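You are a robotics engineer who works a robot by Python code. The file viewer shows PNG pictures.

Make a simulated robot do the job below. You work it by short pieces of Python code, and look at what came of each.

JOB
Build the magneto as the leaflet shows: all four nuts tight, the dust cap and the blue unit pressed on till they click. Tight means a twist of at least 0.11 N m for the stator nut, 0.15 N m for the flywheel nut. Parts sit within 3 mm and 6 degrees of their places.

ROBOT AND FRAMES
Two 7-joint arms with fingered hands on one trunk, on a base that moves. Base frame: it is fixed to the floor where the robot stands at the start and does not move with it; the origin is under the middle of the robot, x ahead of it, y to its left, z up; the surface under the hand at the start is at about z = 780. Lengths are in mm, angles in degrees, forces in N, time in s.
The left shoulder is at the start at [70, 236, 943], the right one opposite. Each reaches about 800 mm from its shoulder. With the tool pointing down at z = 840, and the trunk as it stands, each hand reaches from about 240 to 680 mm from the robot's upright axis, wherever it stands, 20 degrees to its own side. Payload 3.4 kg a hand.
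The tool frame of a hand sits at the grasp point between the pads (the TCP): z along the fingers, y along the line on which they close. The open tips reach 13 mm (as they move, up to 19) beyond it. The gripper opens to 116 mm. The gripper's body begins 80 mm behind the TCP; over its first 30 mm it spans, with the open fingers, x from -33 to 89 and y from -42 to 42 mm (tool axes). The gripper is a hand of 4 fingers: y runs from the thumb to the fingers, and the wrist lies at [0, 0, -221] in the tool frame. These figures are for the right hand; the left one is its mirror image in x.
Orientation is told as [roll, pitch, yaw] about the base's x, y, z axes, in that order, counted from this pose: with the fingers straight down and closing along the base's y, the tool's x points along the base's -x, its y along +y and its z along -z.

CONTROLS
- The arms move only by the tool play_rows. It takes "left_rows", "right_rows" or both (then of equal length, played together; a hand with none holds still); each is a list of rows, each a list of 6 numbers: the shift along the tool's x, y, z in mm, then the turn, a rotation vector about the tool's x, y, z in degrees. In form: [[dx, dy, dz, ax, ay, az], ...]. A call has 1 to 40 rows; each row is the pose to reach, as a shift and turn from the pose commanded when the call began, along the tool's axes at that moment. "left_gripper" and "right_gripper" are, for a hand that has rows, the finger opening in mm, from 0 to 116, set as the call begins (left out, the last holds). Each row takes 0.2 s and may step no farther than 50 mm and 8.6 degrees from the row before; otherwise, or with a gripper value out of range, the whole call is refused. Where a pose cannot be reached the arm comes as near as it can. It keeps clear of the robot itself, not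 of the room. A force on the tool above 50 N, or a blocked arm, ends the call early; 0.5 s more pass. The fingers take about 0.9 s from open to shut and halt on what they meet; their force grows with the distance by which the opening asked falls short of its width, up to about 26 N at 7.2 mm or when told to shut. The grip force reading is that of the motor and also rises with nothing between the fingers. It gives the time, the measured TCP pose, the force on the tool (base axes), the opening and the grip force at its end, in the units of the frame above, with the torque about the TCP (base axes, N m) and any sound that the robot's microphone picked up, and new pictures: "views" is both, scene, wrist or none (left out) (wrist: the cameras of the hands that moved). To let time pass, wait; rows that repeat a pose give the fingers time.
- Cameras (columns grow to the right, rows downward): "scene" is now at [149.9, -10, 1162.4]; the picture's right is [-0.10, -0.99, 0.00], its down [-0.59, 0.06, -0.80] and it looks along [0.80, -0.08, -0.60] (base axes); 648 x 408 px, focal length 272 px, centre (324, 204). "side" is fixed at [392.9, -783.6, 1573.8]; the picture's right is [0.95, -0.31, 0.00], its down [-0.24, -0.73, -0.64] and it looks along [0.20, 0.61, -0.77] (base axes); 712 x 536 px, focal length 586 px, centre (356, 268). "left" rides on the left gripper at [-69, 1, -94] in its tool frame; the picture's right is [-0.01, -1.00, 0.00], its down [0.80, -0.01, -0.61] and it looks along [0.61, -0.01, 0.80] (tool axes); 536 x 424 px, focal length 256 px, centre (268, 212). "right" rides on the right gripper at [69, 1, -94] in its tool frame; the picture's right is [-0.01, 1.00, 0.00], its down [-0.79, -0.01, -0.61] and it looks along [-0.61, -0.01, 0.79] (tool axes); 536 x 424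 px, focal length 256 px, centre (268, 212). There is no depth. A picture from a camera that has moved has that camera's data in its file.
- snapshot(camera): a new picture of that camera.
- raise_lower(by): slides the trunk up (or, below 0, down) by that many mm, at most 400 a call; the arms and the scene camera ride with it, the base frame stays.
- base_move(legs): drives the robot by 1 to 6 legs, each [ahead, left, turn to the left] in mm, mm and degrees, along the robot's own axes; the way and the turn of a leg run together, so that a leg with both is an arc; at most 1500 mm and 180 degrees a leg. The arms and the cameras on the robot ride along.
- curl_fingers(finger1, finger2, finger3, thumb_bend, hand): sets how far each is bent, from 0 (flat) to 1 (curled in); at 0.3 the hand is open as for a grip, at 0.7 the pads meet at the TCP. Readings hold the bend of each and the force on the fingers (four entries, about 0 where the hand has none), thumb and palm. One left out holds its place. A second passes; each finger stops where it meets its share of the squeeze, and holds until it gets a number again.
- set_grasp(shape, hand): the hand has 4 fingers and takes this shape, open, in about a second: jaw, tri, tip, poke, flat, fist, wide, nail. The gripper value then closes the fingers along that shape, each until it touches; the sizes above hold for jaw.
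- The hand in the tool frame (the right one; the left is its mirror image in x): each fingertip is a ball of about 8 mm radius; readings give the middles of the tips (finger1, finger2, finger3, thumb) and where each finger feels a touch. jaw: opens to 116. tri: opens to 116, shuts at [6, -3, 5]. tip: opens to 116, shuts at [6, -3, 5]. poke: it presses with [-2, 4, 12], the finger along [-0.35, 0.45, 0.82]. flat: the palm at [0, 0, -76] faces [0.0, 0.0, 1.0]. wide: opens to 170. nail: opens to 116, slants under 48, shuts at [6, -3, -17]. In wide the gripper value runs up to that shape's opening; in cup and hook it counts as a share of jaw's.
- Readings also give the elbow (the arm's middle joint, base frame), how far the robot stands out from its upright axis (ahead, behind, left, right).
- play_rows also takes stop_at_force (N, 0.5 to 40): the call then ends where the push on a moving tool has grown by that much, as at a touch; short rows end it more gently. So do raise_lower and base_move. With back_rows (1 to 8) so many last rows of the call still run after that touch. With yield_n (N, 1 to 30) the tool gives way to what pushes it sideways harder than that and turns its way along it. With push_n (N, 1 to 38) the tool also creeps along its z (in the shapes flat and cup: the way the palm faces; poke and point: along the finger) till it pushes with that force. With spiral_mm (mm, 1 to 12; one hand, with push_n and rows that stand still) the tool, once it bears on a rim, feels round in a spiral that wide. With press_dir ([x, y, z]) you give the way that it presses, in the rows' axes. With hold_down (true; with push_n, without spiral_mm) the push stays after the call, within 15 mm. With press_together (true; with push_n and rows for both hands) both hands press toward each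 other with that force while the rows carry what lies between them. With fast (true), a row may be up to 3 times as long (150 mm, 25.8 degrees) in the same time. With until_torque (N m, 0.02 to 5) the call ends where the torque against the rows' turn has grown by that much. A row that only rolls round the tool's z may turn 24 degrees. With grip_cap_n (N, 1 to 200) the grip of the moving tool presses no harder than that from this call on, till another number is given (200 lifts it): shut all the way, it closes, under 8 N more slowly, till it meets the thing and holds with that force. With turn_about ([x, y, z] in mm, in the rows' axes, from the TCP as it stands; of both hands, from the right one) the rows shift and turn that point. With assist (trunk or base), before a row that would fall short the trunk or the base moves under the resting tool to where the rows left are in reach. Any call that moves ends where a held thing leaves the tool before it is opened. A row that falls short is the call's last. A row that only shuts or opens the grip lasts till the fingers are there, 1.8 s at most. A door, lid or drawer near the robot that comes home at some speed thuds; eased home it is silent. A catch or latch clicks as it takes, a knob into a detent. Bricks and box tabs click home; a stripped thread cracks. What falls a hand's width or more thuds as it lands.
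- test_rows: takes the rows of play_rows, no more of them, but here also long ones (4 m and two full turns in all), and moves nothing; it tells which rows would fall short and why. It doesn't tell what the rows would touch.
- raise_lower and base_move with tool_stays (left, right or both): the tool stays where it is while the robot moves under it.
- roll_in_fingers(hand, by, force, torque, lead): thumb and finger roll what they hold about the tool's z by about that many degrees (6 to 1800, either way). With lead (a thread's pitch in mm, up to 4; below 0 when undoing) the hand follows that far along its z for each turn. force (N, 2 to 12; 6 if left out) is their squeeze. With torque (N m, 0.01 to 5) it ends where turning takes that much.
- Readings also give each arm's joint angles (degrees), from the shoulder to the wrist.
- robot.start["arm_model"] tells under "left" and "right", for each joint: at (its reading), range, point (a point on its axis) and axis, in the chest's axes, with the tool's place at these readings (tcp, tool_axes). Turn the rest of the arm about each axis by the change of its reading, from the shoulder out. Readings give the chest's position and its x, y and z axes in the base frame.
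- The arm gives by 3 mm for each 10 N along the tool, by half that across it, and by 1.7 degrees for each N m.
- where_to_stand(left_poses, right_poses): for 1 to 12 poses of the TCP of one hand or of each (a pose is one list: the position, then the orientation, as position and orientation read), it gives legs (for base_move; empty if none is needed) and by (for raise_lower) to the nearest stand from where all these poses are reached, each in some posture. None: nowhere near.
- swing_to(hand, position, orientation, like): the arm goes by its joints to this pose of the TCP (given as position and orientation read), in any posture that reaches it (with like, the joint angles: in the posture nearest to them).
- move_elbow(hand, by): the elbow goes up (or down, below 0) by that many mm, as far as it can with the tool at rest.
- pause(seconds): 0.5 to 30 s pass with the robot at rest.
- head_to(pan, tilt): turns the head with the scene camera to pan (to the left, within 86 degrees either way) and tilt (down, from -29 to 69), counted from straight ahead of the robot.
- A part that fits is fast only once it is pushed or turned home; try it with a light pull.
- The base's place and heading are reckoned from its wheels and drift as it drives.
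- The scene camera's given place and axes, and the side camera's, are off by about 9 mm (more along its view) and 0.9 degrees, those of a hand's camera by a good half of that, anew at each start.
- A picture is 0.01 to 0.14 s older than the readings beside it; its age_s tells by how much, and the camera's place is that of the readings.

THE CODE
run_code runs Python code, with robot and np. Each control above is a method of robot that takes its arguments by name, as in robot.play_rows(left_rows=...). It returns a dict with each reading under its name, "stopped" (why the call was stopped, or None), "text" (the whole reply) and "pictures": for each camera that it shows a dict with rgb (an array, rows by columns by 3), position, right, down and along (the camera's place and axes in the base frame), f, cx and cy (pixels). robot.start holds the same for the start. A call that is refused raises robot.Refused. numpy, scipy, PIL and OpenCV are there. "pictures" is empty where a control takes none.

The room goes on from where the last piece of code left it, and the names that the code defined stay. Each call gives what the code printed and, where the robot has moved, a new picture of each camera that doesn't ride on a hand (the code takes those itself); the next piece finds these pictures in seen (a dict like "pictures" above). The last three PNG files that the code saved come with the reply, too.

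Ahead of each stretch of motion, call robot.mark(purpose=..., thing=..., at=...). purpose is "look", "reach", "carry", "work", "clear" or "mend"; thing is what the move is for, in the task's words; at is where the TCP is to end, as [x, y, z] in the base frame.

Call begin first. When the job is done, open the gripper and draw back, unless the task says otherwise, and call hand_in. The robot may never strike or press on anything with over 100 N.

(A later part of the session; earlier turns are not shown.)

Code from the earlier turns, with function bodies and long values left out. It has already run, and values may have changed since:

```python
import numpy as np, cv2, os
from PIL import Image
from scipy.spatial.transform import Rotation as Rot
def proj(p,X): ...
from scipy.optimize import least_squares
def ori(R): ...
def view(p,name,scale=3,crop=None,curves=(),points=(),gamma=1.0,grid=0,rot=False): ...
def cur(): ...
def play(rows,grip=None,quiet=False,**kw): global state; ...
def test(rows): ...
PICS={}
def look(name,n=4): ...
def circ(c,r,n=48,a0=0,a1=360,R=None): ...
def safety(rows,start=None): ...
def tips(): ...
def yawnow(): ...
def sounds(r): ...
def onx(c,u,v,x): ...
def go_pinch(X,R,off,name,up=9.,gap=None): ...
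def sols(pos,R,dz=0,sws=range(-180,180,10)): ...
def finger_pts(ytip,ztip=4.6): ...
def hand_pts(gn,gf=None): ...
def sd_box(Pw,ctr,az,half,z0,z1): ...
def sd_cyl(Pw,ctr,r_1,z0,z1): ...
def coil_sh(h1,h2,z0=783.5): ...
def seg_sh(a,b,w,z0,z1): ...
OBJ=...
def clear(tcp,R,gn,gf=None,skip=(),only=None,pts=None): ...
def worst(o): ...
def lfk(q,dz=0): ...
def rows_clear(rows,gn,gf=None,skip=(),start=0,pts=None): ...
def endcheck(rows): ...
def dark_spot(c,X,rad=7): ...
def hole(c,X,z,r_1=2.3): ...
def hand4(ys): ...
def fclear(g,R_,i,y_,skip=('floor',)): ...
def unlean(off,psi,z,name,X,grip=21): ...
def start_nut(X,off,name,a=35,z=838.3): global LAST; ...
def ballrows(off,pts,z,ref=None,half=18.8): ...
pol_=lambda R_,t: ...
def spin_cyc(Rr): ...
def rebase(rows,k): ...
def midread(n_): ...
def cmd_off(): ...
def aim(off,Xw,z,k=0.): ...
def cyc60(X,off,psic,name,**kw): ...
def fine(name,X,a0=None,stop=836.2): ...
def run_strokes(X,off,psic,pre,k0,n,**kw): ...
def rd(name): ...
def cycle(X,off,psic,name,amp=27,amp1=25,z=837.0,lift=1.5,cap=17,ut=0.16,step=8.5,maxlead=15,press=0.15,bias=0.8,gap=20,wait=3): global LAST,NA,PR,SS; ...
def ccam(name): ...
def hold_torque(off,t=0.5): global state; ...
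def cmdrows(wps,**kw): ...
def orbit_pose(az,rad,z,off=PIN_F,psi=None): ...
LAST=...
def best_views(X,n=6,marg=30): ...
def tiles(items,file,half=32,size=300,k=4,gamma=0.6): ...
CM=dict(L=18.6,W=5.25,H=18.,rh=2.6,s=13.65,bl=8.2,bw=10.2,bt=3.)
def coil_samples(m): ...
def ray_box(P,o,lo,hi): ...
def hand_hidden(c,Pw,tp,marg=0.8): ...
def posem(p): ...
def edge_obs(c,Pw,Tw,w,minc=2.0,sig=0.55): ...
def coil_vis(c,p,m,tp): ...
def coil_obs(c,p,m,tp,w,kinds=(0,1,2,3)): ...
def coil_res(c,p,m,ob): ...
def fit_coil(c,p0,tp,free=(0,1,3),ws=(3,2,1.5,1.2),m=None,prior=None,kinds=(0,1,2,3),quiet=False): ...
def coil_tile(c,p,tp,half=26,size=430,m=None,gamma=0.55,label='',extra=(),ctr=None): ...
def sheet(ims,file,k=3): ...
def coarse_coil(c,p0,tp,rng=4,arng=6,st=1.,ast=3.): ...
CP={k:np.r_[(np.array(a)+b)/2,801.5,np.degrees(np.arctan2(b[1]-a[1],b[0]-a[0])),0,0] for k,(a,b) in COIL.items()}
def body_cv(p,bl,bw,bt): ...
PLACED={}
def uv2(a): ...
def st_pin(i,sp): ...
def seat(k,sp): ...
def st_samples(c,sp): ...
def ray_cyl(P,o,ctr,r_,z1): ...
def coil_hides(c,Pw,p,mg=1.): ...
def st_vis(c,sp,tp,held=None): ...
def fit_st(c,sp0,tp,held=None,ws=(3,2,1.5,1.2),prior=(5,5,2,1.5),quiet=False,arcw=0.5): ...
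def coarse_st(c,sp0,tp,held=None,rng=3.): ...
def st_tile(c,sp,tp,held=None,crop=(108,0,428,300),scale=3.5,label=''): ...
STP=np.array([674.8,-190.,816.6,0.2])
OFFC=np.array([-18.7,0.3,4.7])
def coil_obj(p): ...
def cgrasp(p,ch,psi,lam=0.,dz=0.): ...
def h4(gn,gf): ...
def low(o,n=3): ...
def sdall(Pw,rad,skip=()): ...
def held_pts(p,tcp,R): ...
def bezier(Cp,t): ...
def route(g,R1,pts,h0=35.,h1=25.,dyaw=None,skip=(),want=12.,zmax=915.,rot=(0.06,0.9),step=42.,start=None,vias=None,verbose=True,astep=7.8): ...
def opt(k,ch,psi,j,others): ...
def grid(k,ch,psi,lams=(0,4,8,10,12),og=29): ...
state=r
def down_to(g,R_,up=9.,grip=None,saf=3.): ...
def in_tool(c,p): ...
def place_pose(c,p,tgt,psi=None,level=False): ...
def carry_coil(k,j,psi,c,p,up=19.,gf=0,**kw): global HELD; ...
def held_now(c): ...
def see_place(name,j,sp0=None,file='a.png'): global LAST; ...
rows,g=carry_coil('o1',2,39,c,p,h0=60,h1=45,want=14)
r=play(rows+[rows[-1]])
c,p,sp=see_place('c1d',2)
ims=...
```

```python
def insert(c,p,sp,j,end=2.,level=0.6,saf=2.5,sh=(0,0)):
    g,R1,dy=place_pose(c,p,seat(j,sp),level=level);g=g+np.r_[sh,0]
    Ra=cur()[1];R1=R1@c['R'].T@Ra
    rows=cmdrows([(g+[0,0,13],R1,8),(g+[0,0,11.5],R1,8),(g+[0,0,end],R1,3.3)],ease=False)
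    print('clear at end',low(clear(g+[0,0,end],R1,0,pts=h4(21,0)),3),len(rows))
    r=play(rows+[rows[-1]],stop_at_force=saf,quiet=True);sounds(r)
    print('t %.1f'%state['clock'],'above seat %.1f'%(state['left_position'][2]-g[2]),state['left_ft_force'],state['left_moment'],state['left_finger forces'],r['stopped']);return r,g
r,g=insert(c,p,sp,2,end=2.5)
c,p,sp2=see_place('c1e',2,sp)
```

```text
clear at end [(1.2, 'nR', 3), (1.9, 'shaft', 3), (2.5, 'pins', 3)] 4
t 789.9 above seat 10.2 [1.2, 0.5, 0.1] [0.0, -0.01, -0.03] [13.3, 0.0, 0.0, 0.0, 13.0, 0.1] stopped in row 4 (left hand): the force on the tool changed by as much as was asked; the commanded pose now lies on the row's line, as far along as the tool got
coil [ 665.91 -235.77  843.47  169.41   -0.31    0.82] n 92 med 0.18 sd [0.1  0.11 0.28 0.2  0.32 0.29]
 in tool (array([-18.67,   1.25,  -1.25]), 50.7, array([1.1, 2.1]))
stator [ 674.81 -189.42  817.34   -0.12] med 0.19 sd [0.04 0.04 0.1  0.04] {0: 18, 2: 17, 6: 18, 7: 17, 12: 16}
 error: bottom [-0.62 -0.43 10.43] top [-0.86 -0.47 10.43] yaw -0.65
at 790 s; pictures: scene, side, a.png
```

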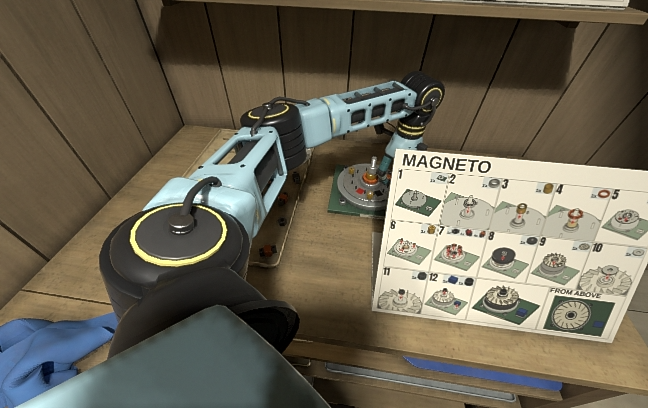

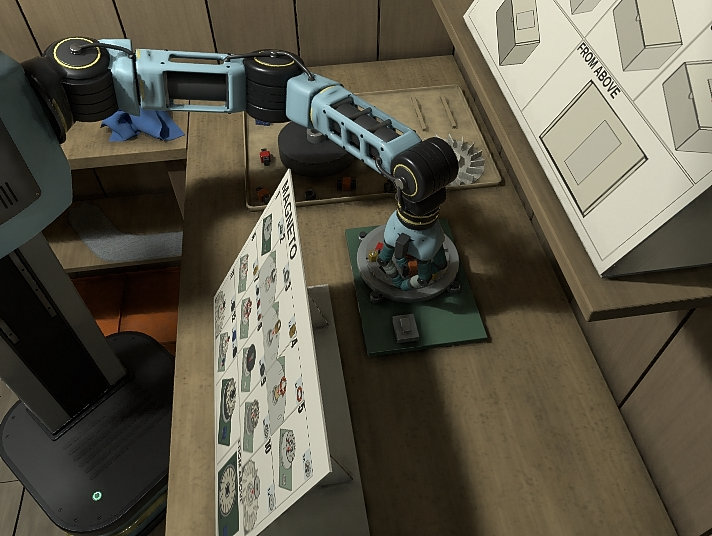

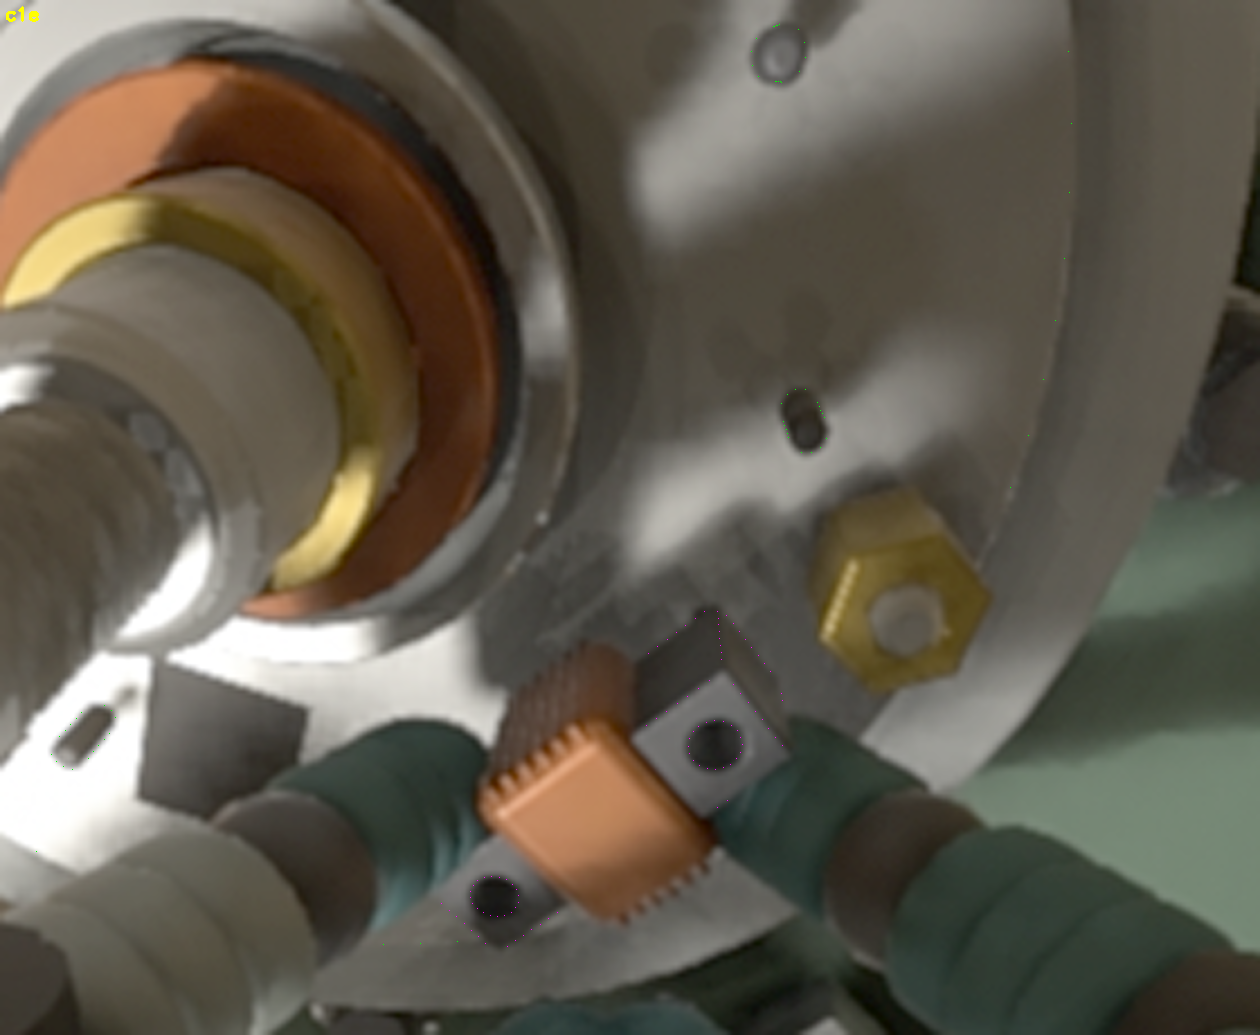

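```python
def nudge_in(c,p,sp,j,end=2.5,level=0.,saf=2.5,sh=(0,0),up=0.4):
    g,R1,dy=place_pose(c,p,seat(j,sp),level=level);g=g+np.r_[sh,0];Ra=cur()[1];R1=R1@c['R'].T@Ra;h=c['tcp'][2]-g[2]
    rows=cmdrows([(g+[0,0,h+up],R1,8),(g+[0,0,h+up-0.3],R1,8),(g+[0,0,end],R1,2.5)],ease=False)
    rows=[rows[0]]+cmdrows([(g+[0,0,h+up],R1,8)],ease=False)+[cmdrows([(g+[0,0,z_],R1,30)],ease=False)[-1] for z_ in np.linspace(h,end,max(int((h-end)/2.5),1)+1)[1:]];rows=rows[1:]
    r=play(rows+[rows[-1]],stop_at_force=saf,quiet=True);sounds(r)
    print('t %.1f'%state['clock'],'above seat %.1f'%(state['left_position'][2]-g[2]),state['left_ft_force'],state['left_moment'],state['left_finger forces'],r['stopped']);return r,g
r,g=nudge_in(c,p,sp2,2,sh=(0.2,0.15))
c,p,sp2=see_place('c1f',2,sp2)
```

```text
t 791.2 above seat 2.9 [0.1, -0.2, 1.5] [0.02, -0.01, 0.02] [13.9, 0.1, 0.0, 0.0, 12.8, 0.0] None
coil [ 666.98 -235.25  835.39  169.58    0.21   -0.7 ] n 89 med 0.22 sd [0.14 0.13 0.35 0.24 0.37 0.49]
 in tool (array([-18.71,   1.33,  -1.18]), 51.0, array([0.2, 1.7]))
stator [ 674.98 -189.77  816.84   -0.17] med 0.12 sd [0.04 0.03 0.08 0.04] {0: 18, 2: 6, 6: 18, 7: 18, 12: 19}
 error: bottom [-0.11  0.37  2.85] top [0.09 0.39 2.85] yaw -0.43
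at 791 s; pictures: scene, side, a.png
```

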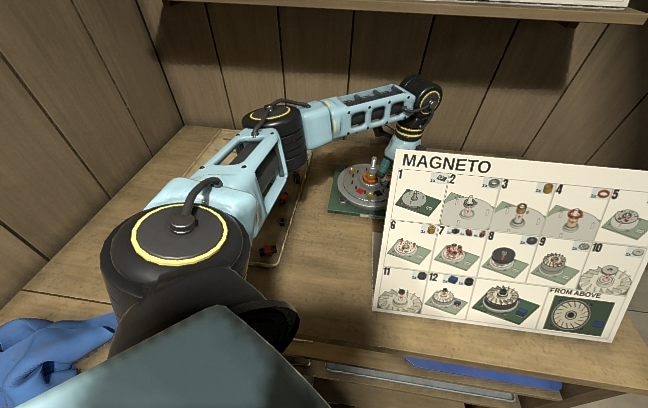

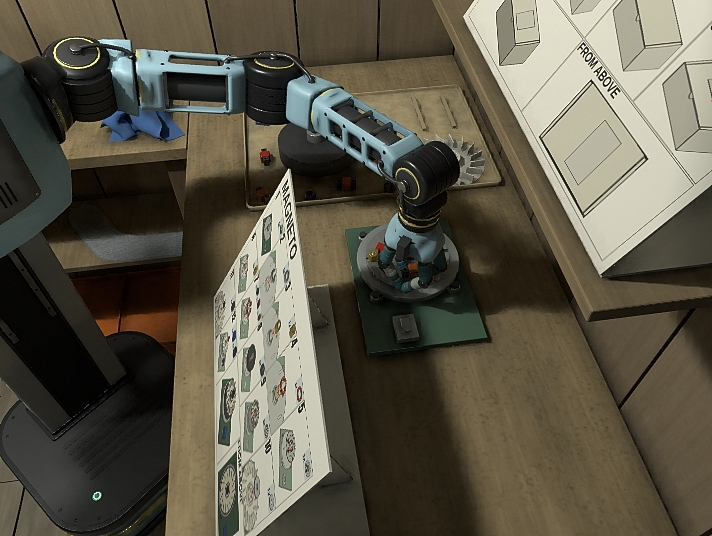

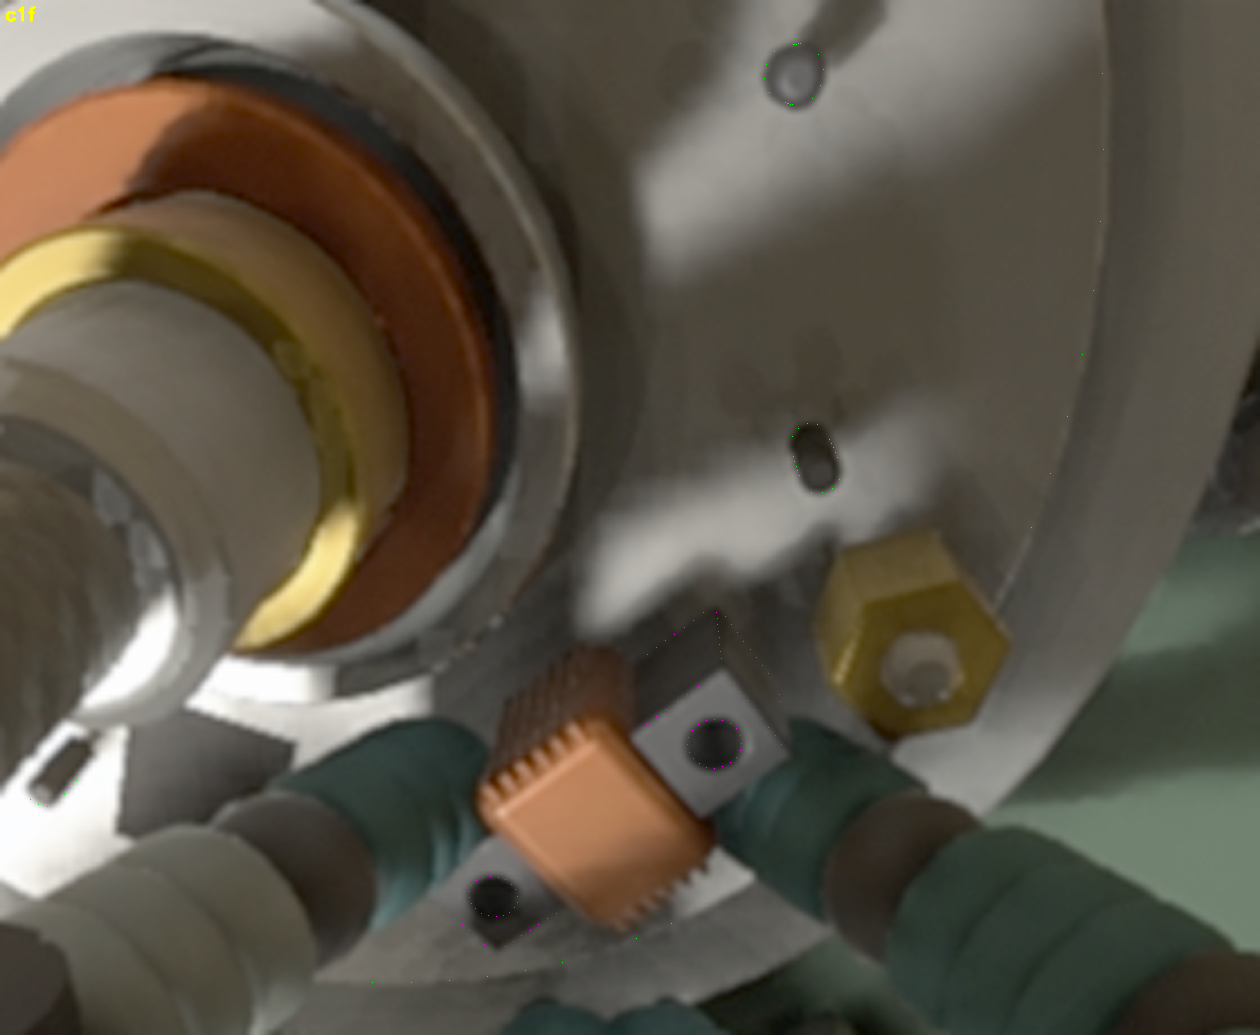

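```python
robot.mark(purpose="work",thing="orange coil (first): seat it on its pins",at=g.round().tolist())
r=play([[0,0,1.5,0,0,0],[0,0,3,0,0,0],[0,0,4,0,0,0],[0,0,4,0,0,0]],stop_at_force=4,quiet=True);sounds(r)
print('above seat %.1f'%(state['left_position'][2]-g[2]),state['left_ft_force'],state['left_moment'],state['left_finger forces'],state.get('left_touch'),r['stopped'])
c,p,sp2=see_place('c1g',2,sp2)
robot.mark(purpose="clear",thing="orange coil (first)",at=(g+[0,0,30]).round().tolist())
r=play([[0.]*6]*2,grip=27,quiet=True);sounds(r);print(state['left_finger forces'],state['left_ft_force'],tips())
c,p,sp2=see_place('c1h',2,sp2)
```

```text
above seat 2.3 [0.4, 1.3, 0.6] [0.04, -0.02, 0.02] [14.7, 0.1, 0.1, 0.1, 13.4, 0.0] [[-19.9, 13.5, 3.9], None, None, [-17.7, -11.9, 4.0]] stopped in row 4 (left hand): the force on the tool changed by as much as was asked; the commanded pose now lies on the row's line, as far along as the tool got
coil [ 666.91 -235.4   835.05  169.84    0.24    0.52] n 86 med 0.21 sd [0.15 0.14 0.37 0.24 0.35 0.51]
 in tool (array([-18.73,   1.47,  -1.33]), 50.7, array([0.9, 2.6]))
stator [ 675.23 -189.34  816.47   -0.22] med 0.12 sd [0.04 0.03 0.08 0.04] {0: 18, 2: 7, 6: 18, 7: 18, 12: 15}
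 error: bottom [-0.08 -0.28  2.89] top [-0.21 -0.19  2.89] yaw -0.12
[0.0, 0.1, 0.0, 0.0, 0.2, 0.0] [0.4, -1.1, 1.1] [[-19.   23.3   4.1]
 [ 19.6  21.4   5.1]
 [ 19.4 -20.6   4.6]
 [-18.9 -25.    3.5]]
coil [ 666.64 -235.89  835.65  170.73   -0.      0.51] n 106 med 0.12 sd [0.1  0.1  0.25 0.2  0.4  0.35]
 in tool (array([-18.14,   1.44,  -1.76]), 49.7, array([1.1, 2.5]))
stator [ 675.4  -189.81  817.65   -0.21] med 0.11 sd [0.03 0.03 0.08 0.04] {0: 18, 2: 6, 6: 18, 7: 18, 12: 21}
 error: bottom [-0.51 -0.24  2.3 ] top [-0.65 -0.22  2.3 ] yaw 0.76
at 794 s; pictures: scene, side, a.png
```

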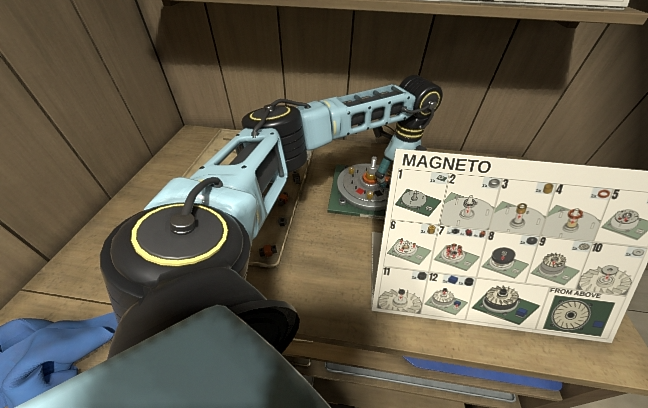

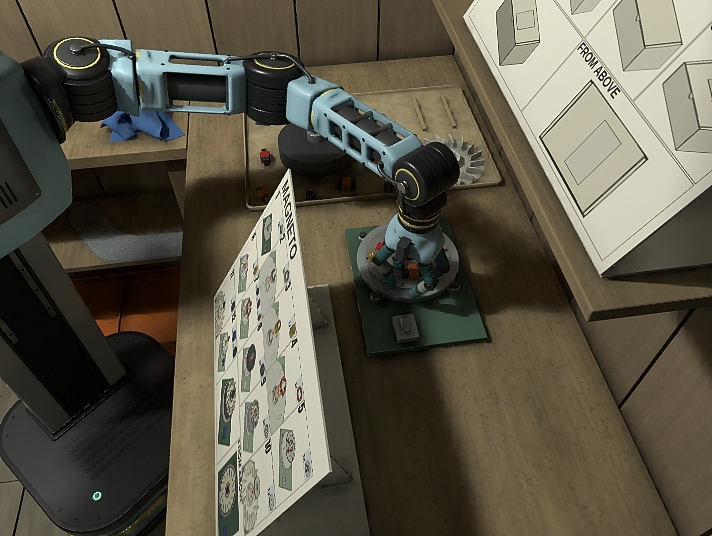

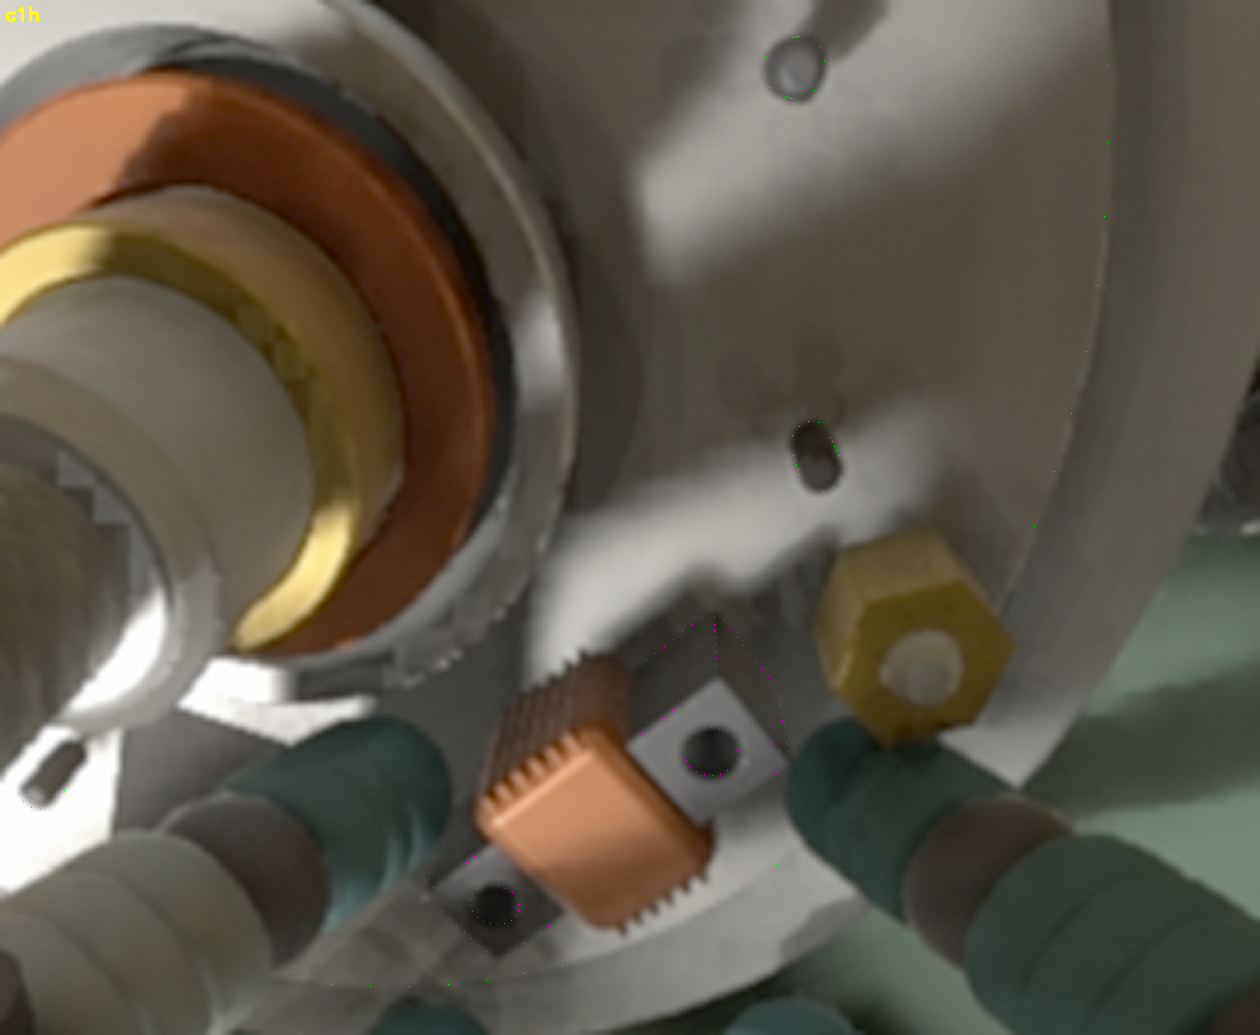

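```python
STP=np.array([675.0,-189.6,817.1,-0.2]);SB=2.3
def seated(j):
    PLACED[j]=True;p=seat(j,STP);p[2]+=SB;OBJ['P%d'%j]=coil_obj(p);OBJ['pins']=[('cyl',st_pin(i,STP)[:2],1.8,816,826.5) for i in range(12) if i//2 not in PLACED]
seated(2)
for k in ('o2','o3','o4','black','red'): CP[k][2]=801.0;OBJ[k]=coil_obj(CP[k])
DEP=3.8
def see_pick(name,k,rng=4,arng=6,z=None,p0=None,file='a.png'):
    look(name,5);c=ccam(name);tp=tips();p0=CP[k] if p0 is None else p0;p=coarse_coil(c,p0,tp,rng=rng,arng=arng,st=rng/4,ast=max(arng/3,1))
    p=fit_coil(c,p,tp,free=(0,1,2,3),prior=(9,9,0.6,9,1,1));print(' in tool',in_tool(c,p));CP[k]=p;OBJ[k]=coil_obj(p)
    sheet([coil_tile(c,p,tp,size=530,half=36,label=name),view(c,None,scale=1.25,gamma=0.7)[:,70:600]],file);return c,p
g,R_,ps=cgrasp(CP['o2'],-1,117)
rows=route(g+[0,0,26],R_,h4(30,30)[0],h0=60,dyaw=ps-yawnow())
robot.mark(purpose="reach",thing="orange coil (second)",at=g.round().tolist())
print(np.round(rows[:4],1))
```

```text
route rows 13 slack -0.0 mid-clear 12.1 len 402 zmax 899 ends -0.7 14.0 safety (56, 28) every row is in reach mid [[613.0, -179.0, 899.0], [647.0, -85.0, 874.0], [694.0, 3.0, 850.0]]
[[  1.1   4.1 -15.7   0.    0.    0. ]
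 [  4.2  23.  -40.2   0.2   0.1  -5.3]
 [  2.4  52.1 -58.1   0.5   0.3 -13.1]
 [-13.6  81.6 -62.    0.8   0.4 -20.9]]
at 794 s; pictures: scene, side
```

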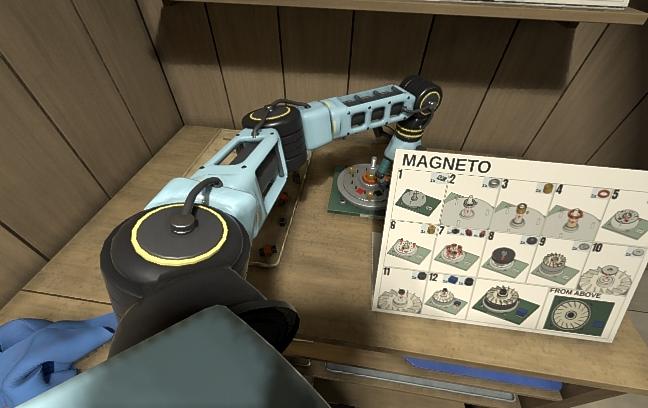

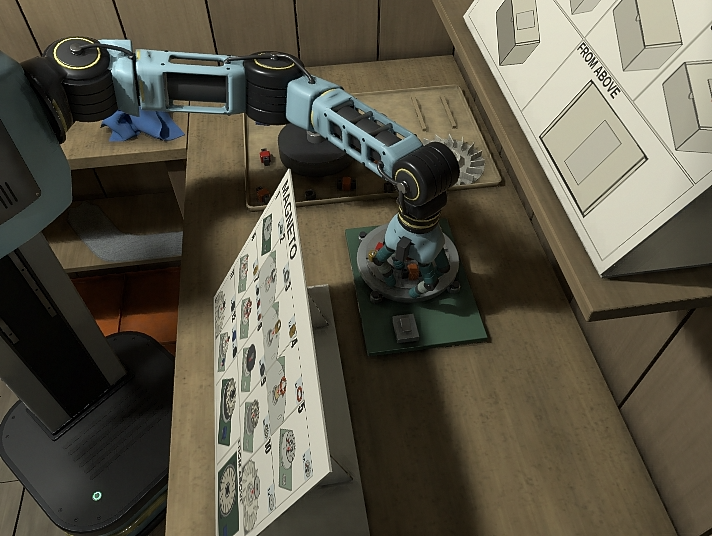

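```python
def route2(g,R1,pts,lift=16.,**kw):
    p0,Ra=cur();p0=p0+cmd_off();p1=p0+[0,0,lift]
    rows=route(g,R1,pts,start=(p1,Ra),**kw);d=Ra.T@np.array([0,0,lift])
    rows=[[*map(float,d*f_),0.,0.,0.] for f_ in ((0.35,1) if lift>20 else (0.8,))]+[[float(r_[0]+d[0]),float(r_[1]+d[1]),float(r_[2]+d[2]),*r_[3:]] for r_ in rows]
    t=test(rows);print(t,endcheck(rows))
    if 'every row is in reach' not in t or min(safety(rows))<8: raise RuntimeError('not safe')
    return rows
rows=route2(g+[0,0,26],R_,h4(30,30)[0],h0=35,dyaw=ps-yawnow())
r=play(rows+[rows[-1]],grip=29);sounds(r)
c,p=see_pick('c2a','o2')
```

```text
route rows 13 slack -0.0 mid-clear 12.0 len 383 zmax 884 ends 3.6 14.0 safety (65, 26)  mid [[608.0, -166.0, 883.0], [656.0, -81.0, 869.0], [699.0, 5.0, 851.0]]
every row is in reach [-0.2  0.2  0.6]
stopped: None | clock 797.0 | position [724.2, 69.5, 829.0] | orientation [-0.2, 0.0, 116.6] | ft_force [0.2, -0.9, 0.0] | moment [0.03, 0.02, 0.0] | finger_gap 28.1 | grasp_force 0.1 | joint angles [57.3, 103.1, -72.6, 81.1, -80.8, 76.6, 63.4] | elbow [466.4, 222.5, 1116.5]
    left joints allow a turn about the tool's z of : [230.0, -110.0]
coil [717.    87.74 799.86 165.01   0.     0.  ] n 121 med 0.20 sd [0.06 0.12 0.31 0.17]
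 in tool (array([-18.66,  -1.19,  28.02]), -48.3, array([-0. , -0.2]))
at 797 s; pictures: scene, side, a.png
```

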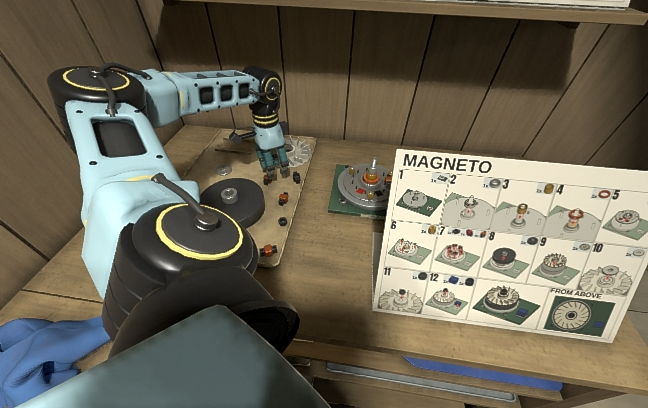

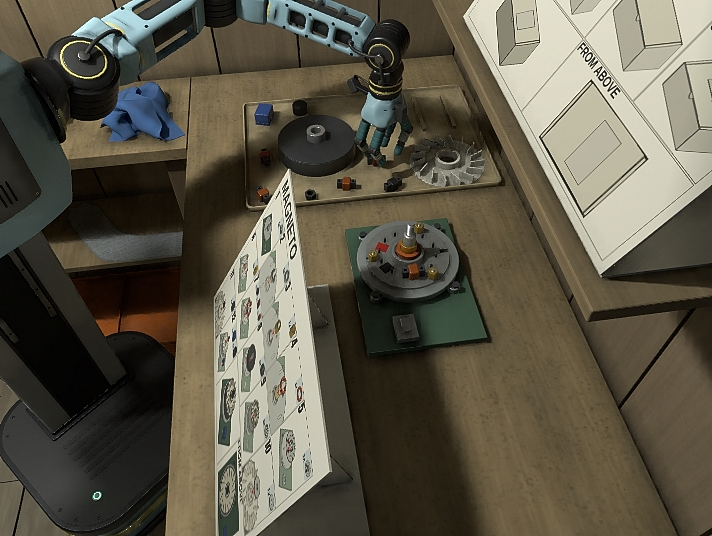

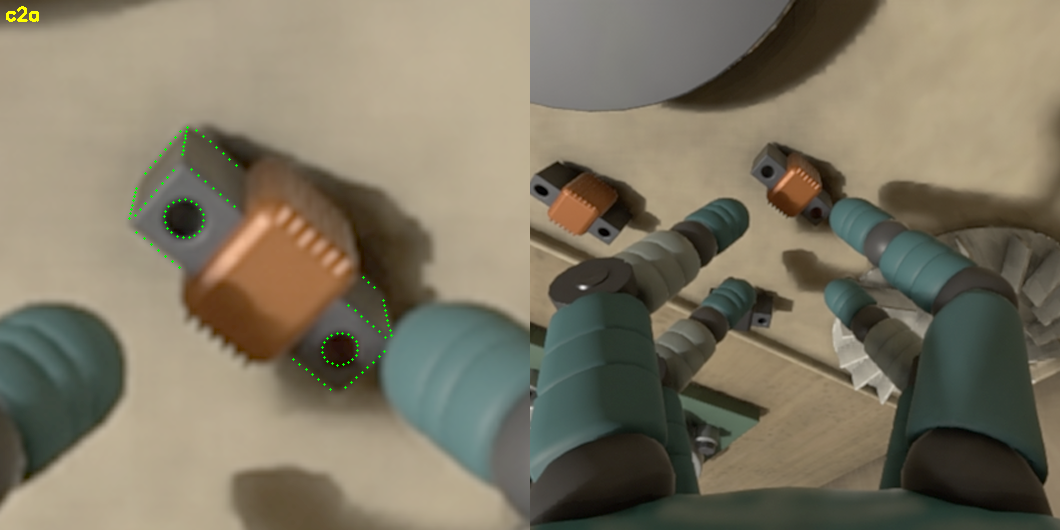

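```python
def along_ray(c,p,dz):
    q=np.array(p,float);d=c['position']-q[:3];q[:3]+=d*dz/d[2];return q
def grab(name,k,c,p,ch,psi,lam=0.,grip=0,cap=12,dz=0.8):
    p=along_ray(c,p,dz);g,R_,ps=cgrasp(p,ch,psi,lam);R_=R_@c['R'].T@cur()[1]
    r=down_to(g,R_)
    look(name+'b',4);c=ccam(name+'b');tp=tips();p=fit_coil(c,coarse_coil(c,p,tp,rng=2,arng=2,st=.5,ast=2),tp,free=(0,1,2,3));it=in_tool(c,p);print(' in tool',it)
    e=c['R'].T@(np.array(p[:3])-[0,0,DEP]-c['tcp'])-OFFC;print(' pinch error',e.round(1))
    if r['stopped'] or abs(e[0])>1.6 or abs(e[1])>2.5 or abs(e[2])>2.5:
        sheet([coil_tile(c,p,tp,size=640,half=34)],'a.png');return c,p,False
    return close_on(name,p,grip,cap)
def close_on(name,p,grip=0,cap=12):
    r=play([[0.]*6]*3,grip=grip,grip_cap_n=cap,quiet=True);print(state['left_finger forces'],state.get('left_touch'),state['left_ft_force'])
    look(name+'c',5);c=ccam(name+'c');tp=tips();p=fit_coil(c,coarse_coil(c,p,tp,rng=2,arng=6,st=.5,ast=2),tp,free=(0,1,2,3,4,5),prior=(5,5,0.6,5,1,1));print(' in tool',in_tool(c,p))
    sheet([coil_tile(c,p,tp,size=640,half=34)],'a.png');return c,p,min(state['left_finger forces'][0],state['left_finger forces'][4])>4
c,p,ok=grab('c2','o2',c,p,-1,117,grip=10)
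if ok:
    rows,g=carry_coil('o2',3,182,c,p,up=16.5,gf=10,h0=55,h1=45,want=14)
```

```text
t 798.7 [724.7, 70.5, 801.6] [0.0, 0.1, -0.3] [0.0, 0.1, 0.0, 0.0, 0.1, 0.1] None
coil [717.92  87.61 801.65 165.99   0.     0.  ] n 112 med 0.26 sd [0.06 0.17 0.34 0.15]
 in tool (array([-17.8 ,  -0.5 ,   0.22]), -49.3, array([ 0. , -0.3]))
 pinch error [ 0.9 -0.8 -0.7]
[13.6, 0.0, 0.1, 0.1, 13.1, 0.0] [[-18.8, 14.2, 5.5], None, None, [-19.6, -12.5, 4.0]] [0.1, 0.2, 0.5]
coil [715.85  87.53 801.67 168.22  -1.29   0.84] n 85 med 0.14 sd [0.05 0.13 0.23 0.22 0.38 0.27]
 in tool (array([-18.74,   0.9 ,   0.54]), -51.5, array([0.5, 1.1]))
route rows 11 slack -0.4 mid-clear 12.7 len 322 zmax 870 ends 1.5 5.0 safety (53, 125) every row is in reach mid [[732.0, 10.0, 835.0], [741.0, -87.0, 858.0], [735.0, -186.0, 869.0]]
at 800 s; pictures: scene, side, a.png
```

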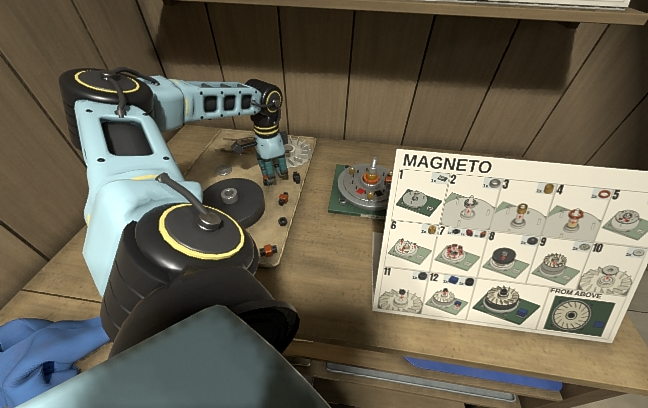

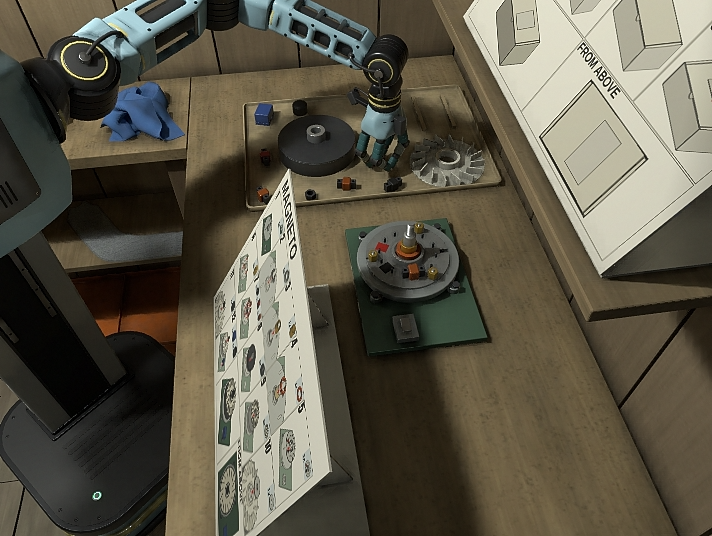

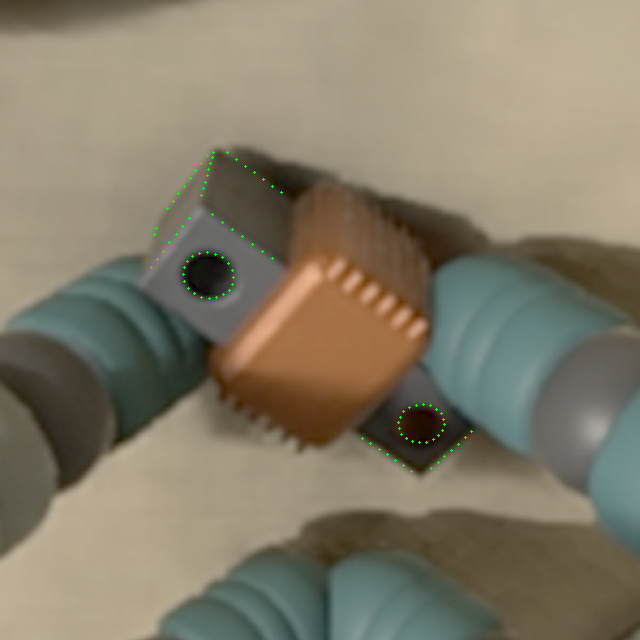

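```python
def see_place(name,j,sp0=None,file='a.png',zp=0.4):
    global LAST
    look(name,6);LAST=name;c=ccam(name);tp=tips();p0=held_now(c);p=coarse_coil(c,p0,tp,rng=1.5,arng=2,st=.5,ast=1);p[4:]=p0[4:]
    p=fit_coil(c,p,tp,free=(0,1,2,3,4,5),prior=(3,3,zp,3,0.7,0.7));print(' in tool',in_tool(c,p))
    sp=coarse_st(c,STP if sp0 is None else sp0,tp,p,rng=3 if sp0 is None else 1);sp=fit_st(c,sp,tp,p)
    tg=seat(j,sp);o,Rc=posem(p);print(' error: bottom',(o-Rc[:,2]*CM['H']-tg[:3]+[0,0,CM['H']]).round(2),'top',(o-tg[:3]).round(2),'yaw %.2f'%((p[3]-tg[3]+90)%180-90))
    Image.fromarray(st_tile(c,sp,tp,p,crop=(128,0,408,230),scale=4,label=name)).save(file);return c,p,sp
robot.mark(purpose="carry",thing="orange coil (second) to its pin pair",at=g.round().tolist())
r=play(rows+[rows[-1]]);sounds(r);print(state['left_finger forces'])
c,p,sp=see_place('c2d',3)
```

```text
stopped: None | clock 802.7 | position [730.4, -220.0, 850.0] | orientation [-0.3, -0.3, 178.2] | ft_force [0.2, -0.2, -0.5] | moment [0.04, 0.02, 0.02] | finger_gap 16.4 | grasp_force 11.9 | joint angles [77.7, 49.7, -66.0, 43.0, -106.1, 94.3, 137.9] | elbow [513.3, -5.1, 1060.1]
    left_touch : [[-18.8, 14.2, 4.5], None, None, [-20.2, -12.3, 4.4]]
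    left joints allow a turn about the tool's z of : [310.0, -30.0]
[14.1, 0.0, 0.1, 0.0, 13.4, 0.1]
coil [ 710.86 -220.    850.66 -130.17   -0.3     0.99] n 83 med 0.12 sd [0.12 0.05 0.22 0.21 0.33 0.34]
 in tool (array([-18.9 ,   0.68,   0.52]), -51.6, array([-0.6,  0.7]))
stator [ 673.91 -190.68  818.18   -0.2 ] med 0.08 sd [0.07 0.1  0.18 0.08] {11: 18, 12: 7, 6: 4}
 error: bottom [ 1.39  0.88 16.79] top [ 1.28  0.62 16.78] yaw -0.15
at 803 s; pictures: scene, side, a.png
```

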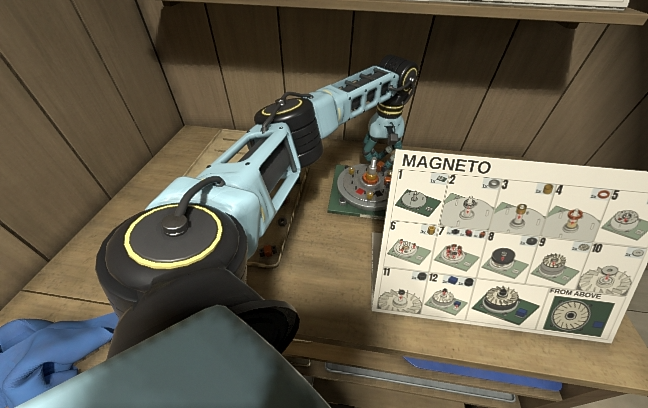

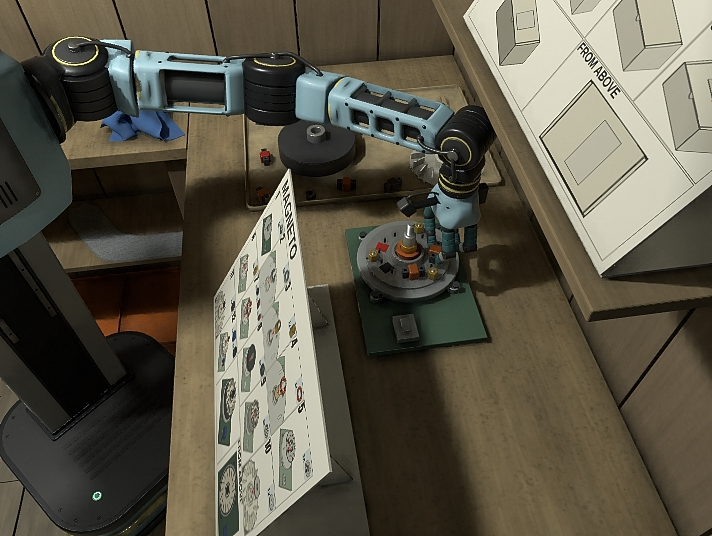

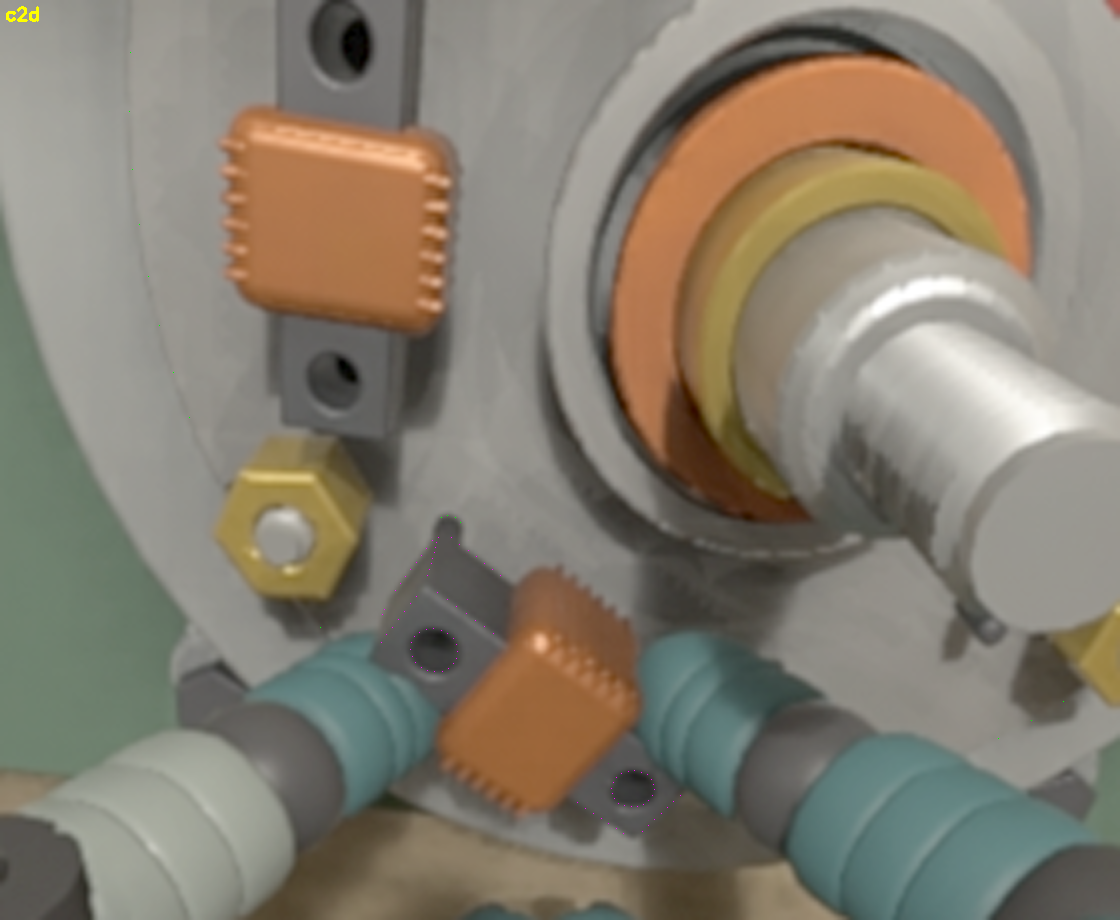

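```python
HUB=dict(ro=26.8,ri=22.5,h=12.8)
def hub_pts(c,sp,tp,held,m):
    a=np.arange(0,360,6.);U=np.array([uv2(x_) for x_ in a]);Tn=np.array([uv2(x_+90) for x_ in a]);P=np.vstack([np.array(sp[:3])+[0,0,m['h']]+m[k]*U for k in('ro','ri')]);Tn=np.vstack([Tn,Tn])
    o=c['position'];hid=hand_hidden(c,P,tp,1.2)|((P-o)@c['along']<10)
    for r_,z1 in ((7.5,897),(11.3,871),(14.6,850),(20.6,836)): hid|=ray_cyl(P,o,[sp[0]+0.8,sp[1]-0.5],r_,z1+sp[2]-816.2)
    if held is not None: hid|=coil_hides(c,P,held)
    return P,Tn,~hid,np.r_[np.zeros(60,int),np.ones(60,int)],np.vstack([U,U])
data=[]
for nm in ('c1d','c1e','c1f','c1h'):
    c_=ccam(nm);tp=PICS[nm]['tips'];pl=dict(PLACED);PLACED.clear();h_=seat(2,STP);h_[2]=c_['tcp'][2]+1.3
    s_=fit_st(c_,coarse_st(c_,STP,tp,h_,rng=1.5),tp,h_,quiet=True);PLACED.update(pl);data.append((c_,s_,tp,h_))
data.append((c,sp,tips(),p))
for w in (3,2,1.5):
    O=[]
    for c_,s_,tp,h_ in data:
        P,Tn,v,K,U=hub_pts(c_,s_,tp,h_,HUB);E,n,ok,b=edge_obs(c_,P,Tn,w,minc=2);i=ok&v;O.append((c_,s_,E[i],n[i],K[i],U[i]))
    def f(x,O=O): return np.concatenate([((proj(c_,s_[:3]+[0,0,x[2]]+np.where(K==0,x[0],x[1])[:,None]*U)-E)*n).sum(1) for c_,s_,E,n,K,U in O])
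    so=least_squares(f,[HUB['ro'],HUB['ri'],HUB['h']],loss='cauchy',f_scale=0.4);HUB=dict(zip(('ro','ri','h'),map(float,so.x)));print(so.x.round(2),[np.median(np.abs(f(so.x,[o]))).round(2) for o in O])
def fit_st(c,sp0,tp,held=None,ws=(3,2,1.5,1.2),prior=(5,5,1,0.4),quiet=False,arcw=0.5):
    sp=np.array(sp0,float)
    for w in ws:
        P,Tn,K,v=st_vis(c,sp,tp,held);P2,T2,v2,K2,_=hub_pts(c,sp,tp,held,HUB);P=np.vstack([P,P2]);Tn=np.vstack([Tn,T2]);K=np.r_[K,13+K2];v=np.r_[v,v2]
        E,n,ok,b=edge_obs(c,P,Tn,w,minc=1.3);i=np.where(ok&v)[0];wt=np.minimum(b[i]/10,1)**0.5*np.where(K[i]>=12,arcw,1)
        P0=P[i]-sp[:3];a0=sp[3]
        def f(x): return np.r_[((proj(c,x[:3]+P0@Rot.from_euler('z',x[3]-a0,degrees=True).as_matrix().T)-E[i])*n[i]).sum(1)*wt,0.5*(x-sp0)/np.array(prior)]
        so=least_squares(f,sp,loss='cauchy',f_scale=0.35);sp=so.x
    sd=np.sqrt(np.diag(np.linalg.pinv(so.jac.T@so.jac)))*0.35
    if not quiet: print('stator',sp.round(2),'med %.2f'%np.median(np.abs(so.fun)),'sd',sd.round(2),{int(k):int((K[i]==k).sum()) for k in set(K[i])})
    return sp
sp=fit_st(c,sp,tips(),p)
q=seat(2,sp);q[2]+=SB;q2=fit_coil(c,q,tips(),free=(0,1,2,3));print('first coil vs seat',(q2-q).round(2))
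Image.fromarray(view(c,None,scale=8,crop=(190,100,310,215),gamma=0.6,curves=[circ(st_pin(6,sp),1.77,20),circ(st_pin(6,sp)+[0,0,9.2],1.77,20)])).save('a.png')
```

```text
[27.   23.13 12.19] [np.float64(0.67), np.float64(0.62), np.float64(0.54), np.float64(0.74), np.float64(0.49)]
[27.15 23.17 11.96] [np.float64(0.5), np.float64(0.5), np.float64(0.44), np.float64(0.46), np.float64(0.42)]
[27.29 23.21 11.73] [np.float64(0.32), np.float64(0.5), np.float64(0.42), np.float64(0.43), np.float64(0.45)]
stator [ 673.99 -190.57  818.11   -0.13] med 0.13 sd [0.06 0.06 0.12 0.09] {6: 4, 11: 18, 12: 22, 13: 34, 14: 34}
coil [ 665.88 -237.15  835.82  350.27    0.      0.  ] n 81 med 0.25 sd [0.05 0.05 0.28 0.13]
first coil vs seat [-0.06 -0.7  -0.28  0.22  0.    0.  ]
at 803 s; pictures: a.png
```

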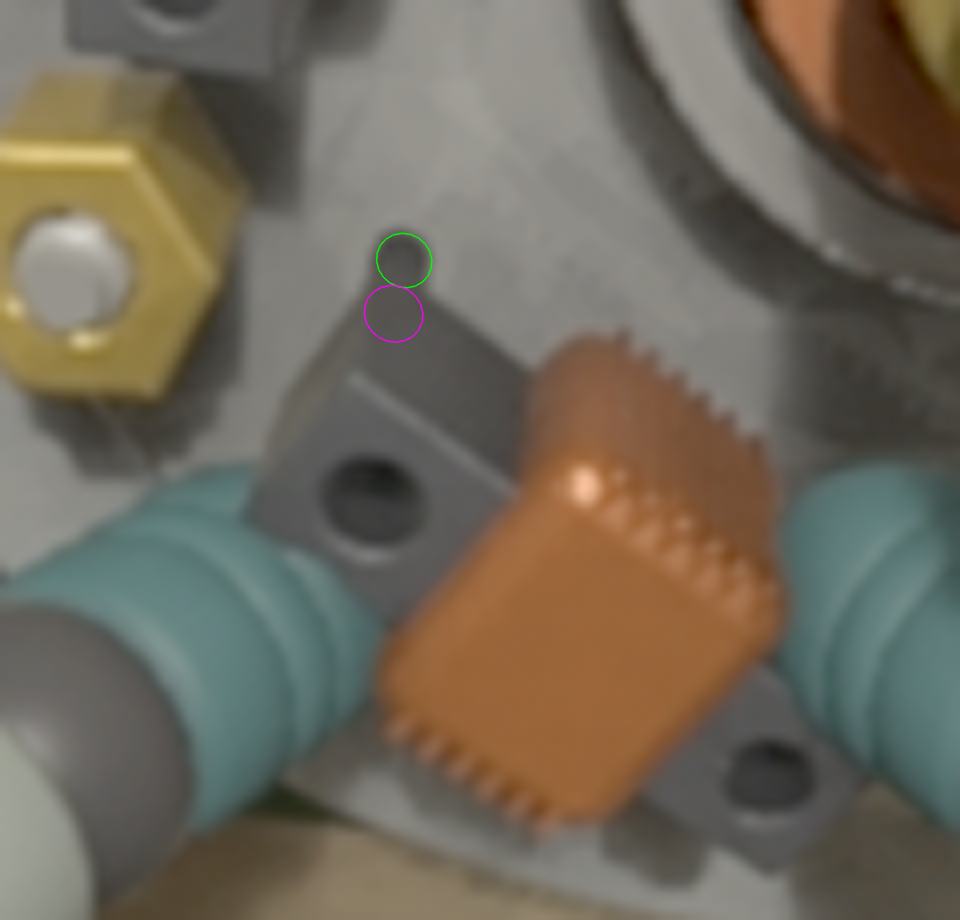

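```python
def insert(c,p,sp,j,end=1.3,level=0.5,saf=3.,sh=(0,0)):
    g,R1,dy=place_pose(c,p,seat(j,sp),level=level);g=g+np.r_[sh,0];R1=R1@c['R'].T@cur()[1];h=c['tcp'][2]-g[2]
    zs=[z_ for z_ in (h-2,) if z_>13.5]+[max(min(h,13),min(h+0.4,11))]+[z_ for z_ in (10.3,7.5,4.5) if z_<h-1]+[end,end]
    rows=[cmdrows([(g+[0,0,z_],R1,40)],ease=False)[-1] for z_ in zs]
    r=play(rows,stop_at_force=saf,quiet=True);sounds(r)
    print('t %.1f'%state['clock'],'above seat %.1f'%(state['left_position'][2]-g[2]-SB),state['left_ft_force'],state['left_moment'],state['left_finger forces'],r['stopped']);return r,g
r,g=insert(c,p,sp,3)
c,p,sp2=see_place('c2e',3,sp)
```

```text
t 804.3 above seat -0.5 [1.2, -1.5, 1.7] [-0.04, 0.04, 0.05] [17.3, 0.0, 0.1, 0.1, 15.1, 0.1] None
coil [ 709.55 -219.53  834.81 -129.43    1.31    0.09] n 86 med 0.10 sd [0.12 0.05 0.22 0.2  0.29 0.3 ]
 in tool (array([-18.9 ,   0.11,   0.24]), -51.9, array([-1.4, -0.5]))
stator [ 674.42 -189.93  816.53   -0.05] med 0.11 sd [0.07 0.07 0.13 0.16] {11: 8, 12: 22, 13: 25, 14: 19}
 error: bottom [-0.33  0.04  2.58] top [-0.62  0.25  2.58] yaw 0.43
at 804 s; pictures: scene, side, a.png
```

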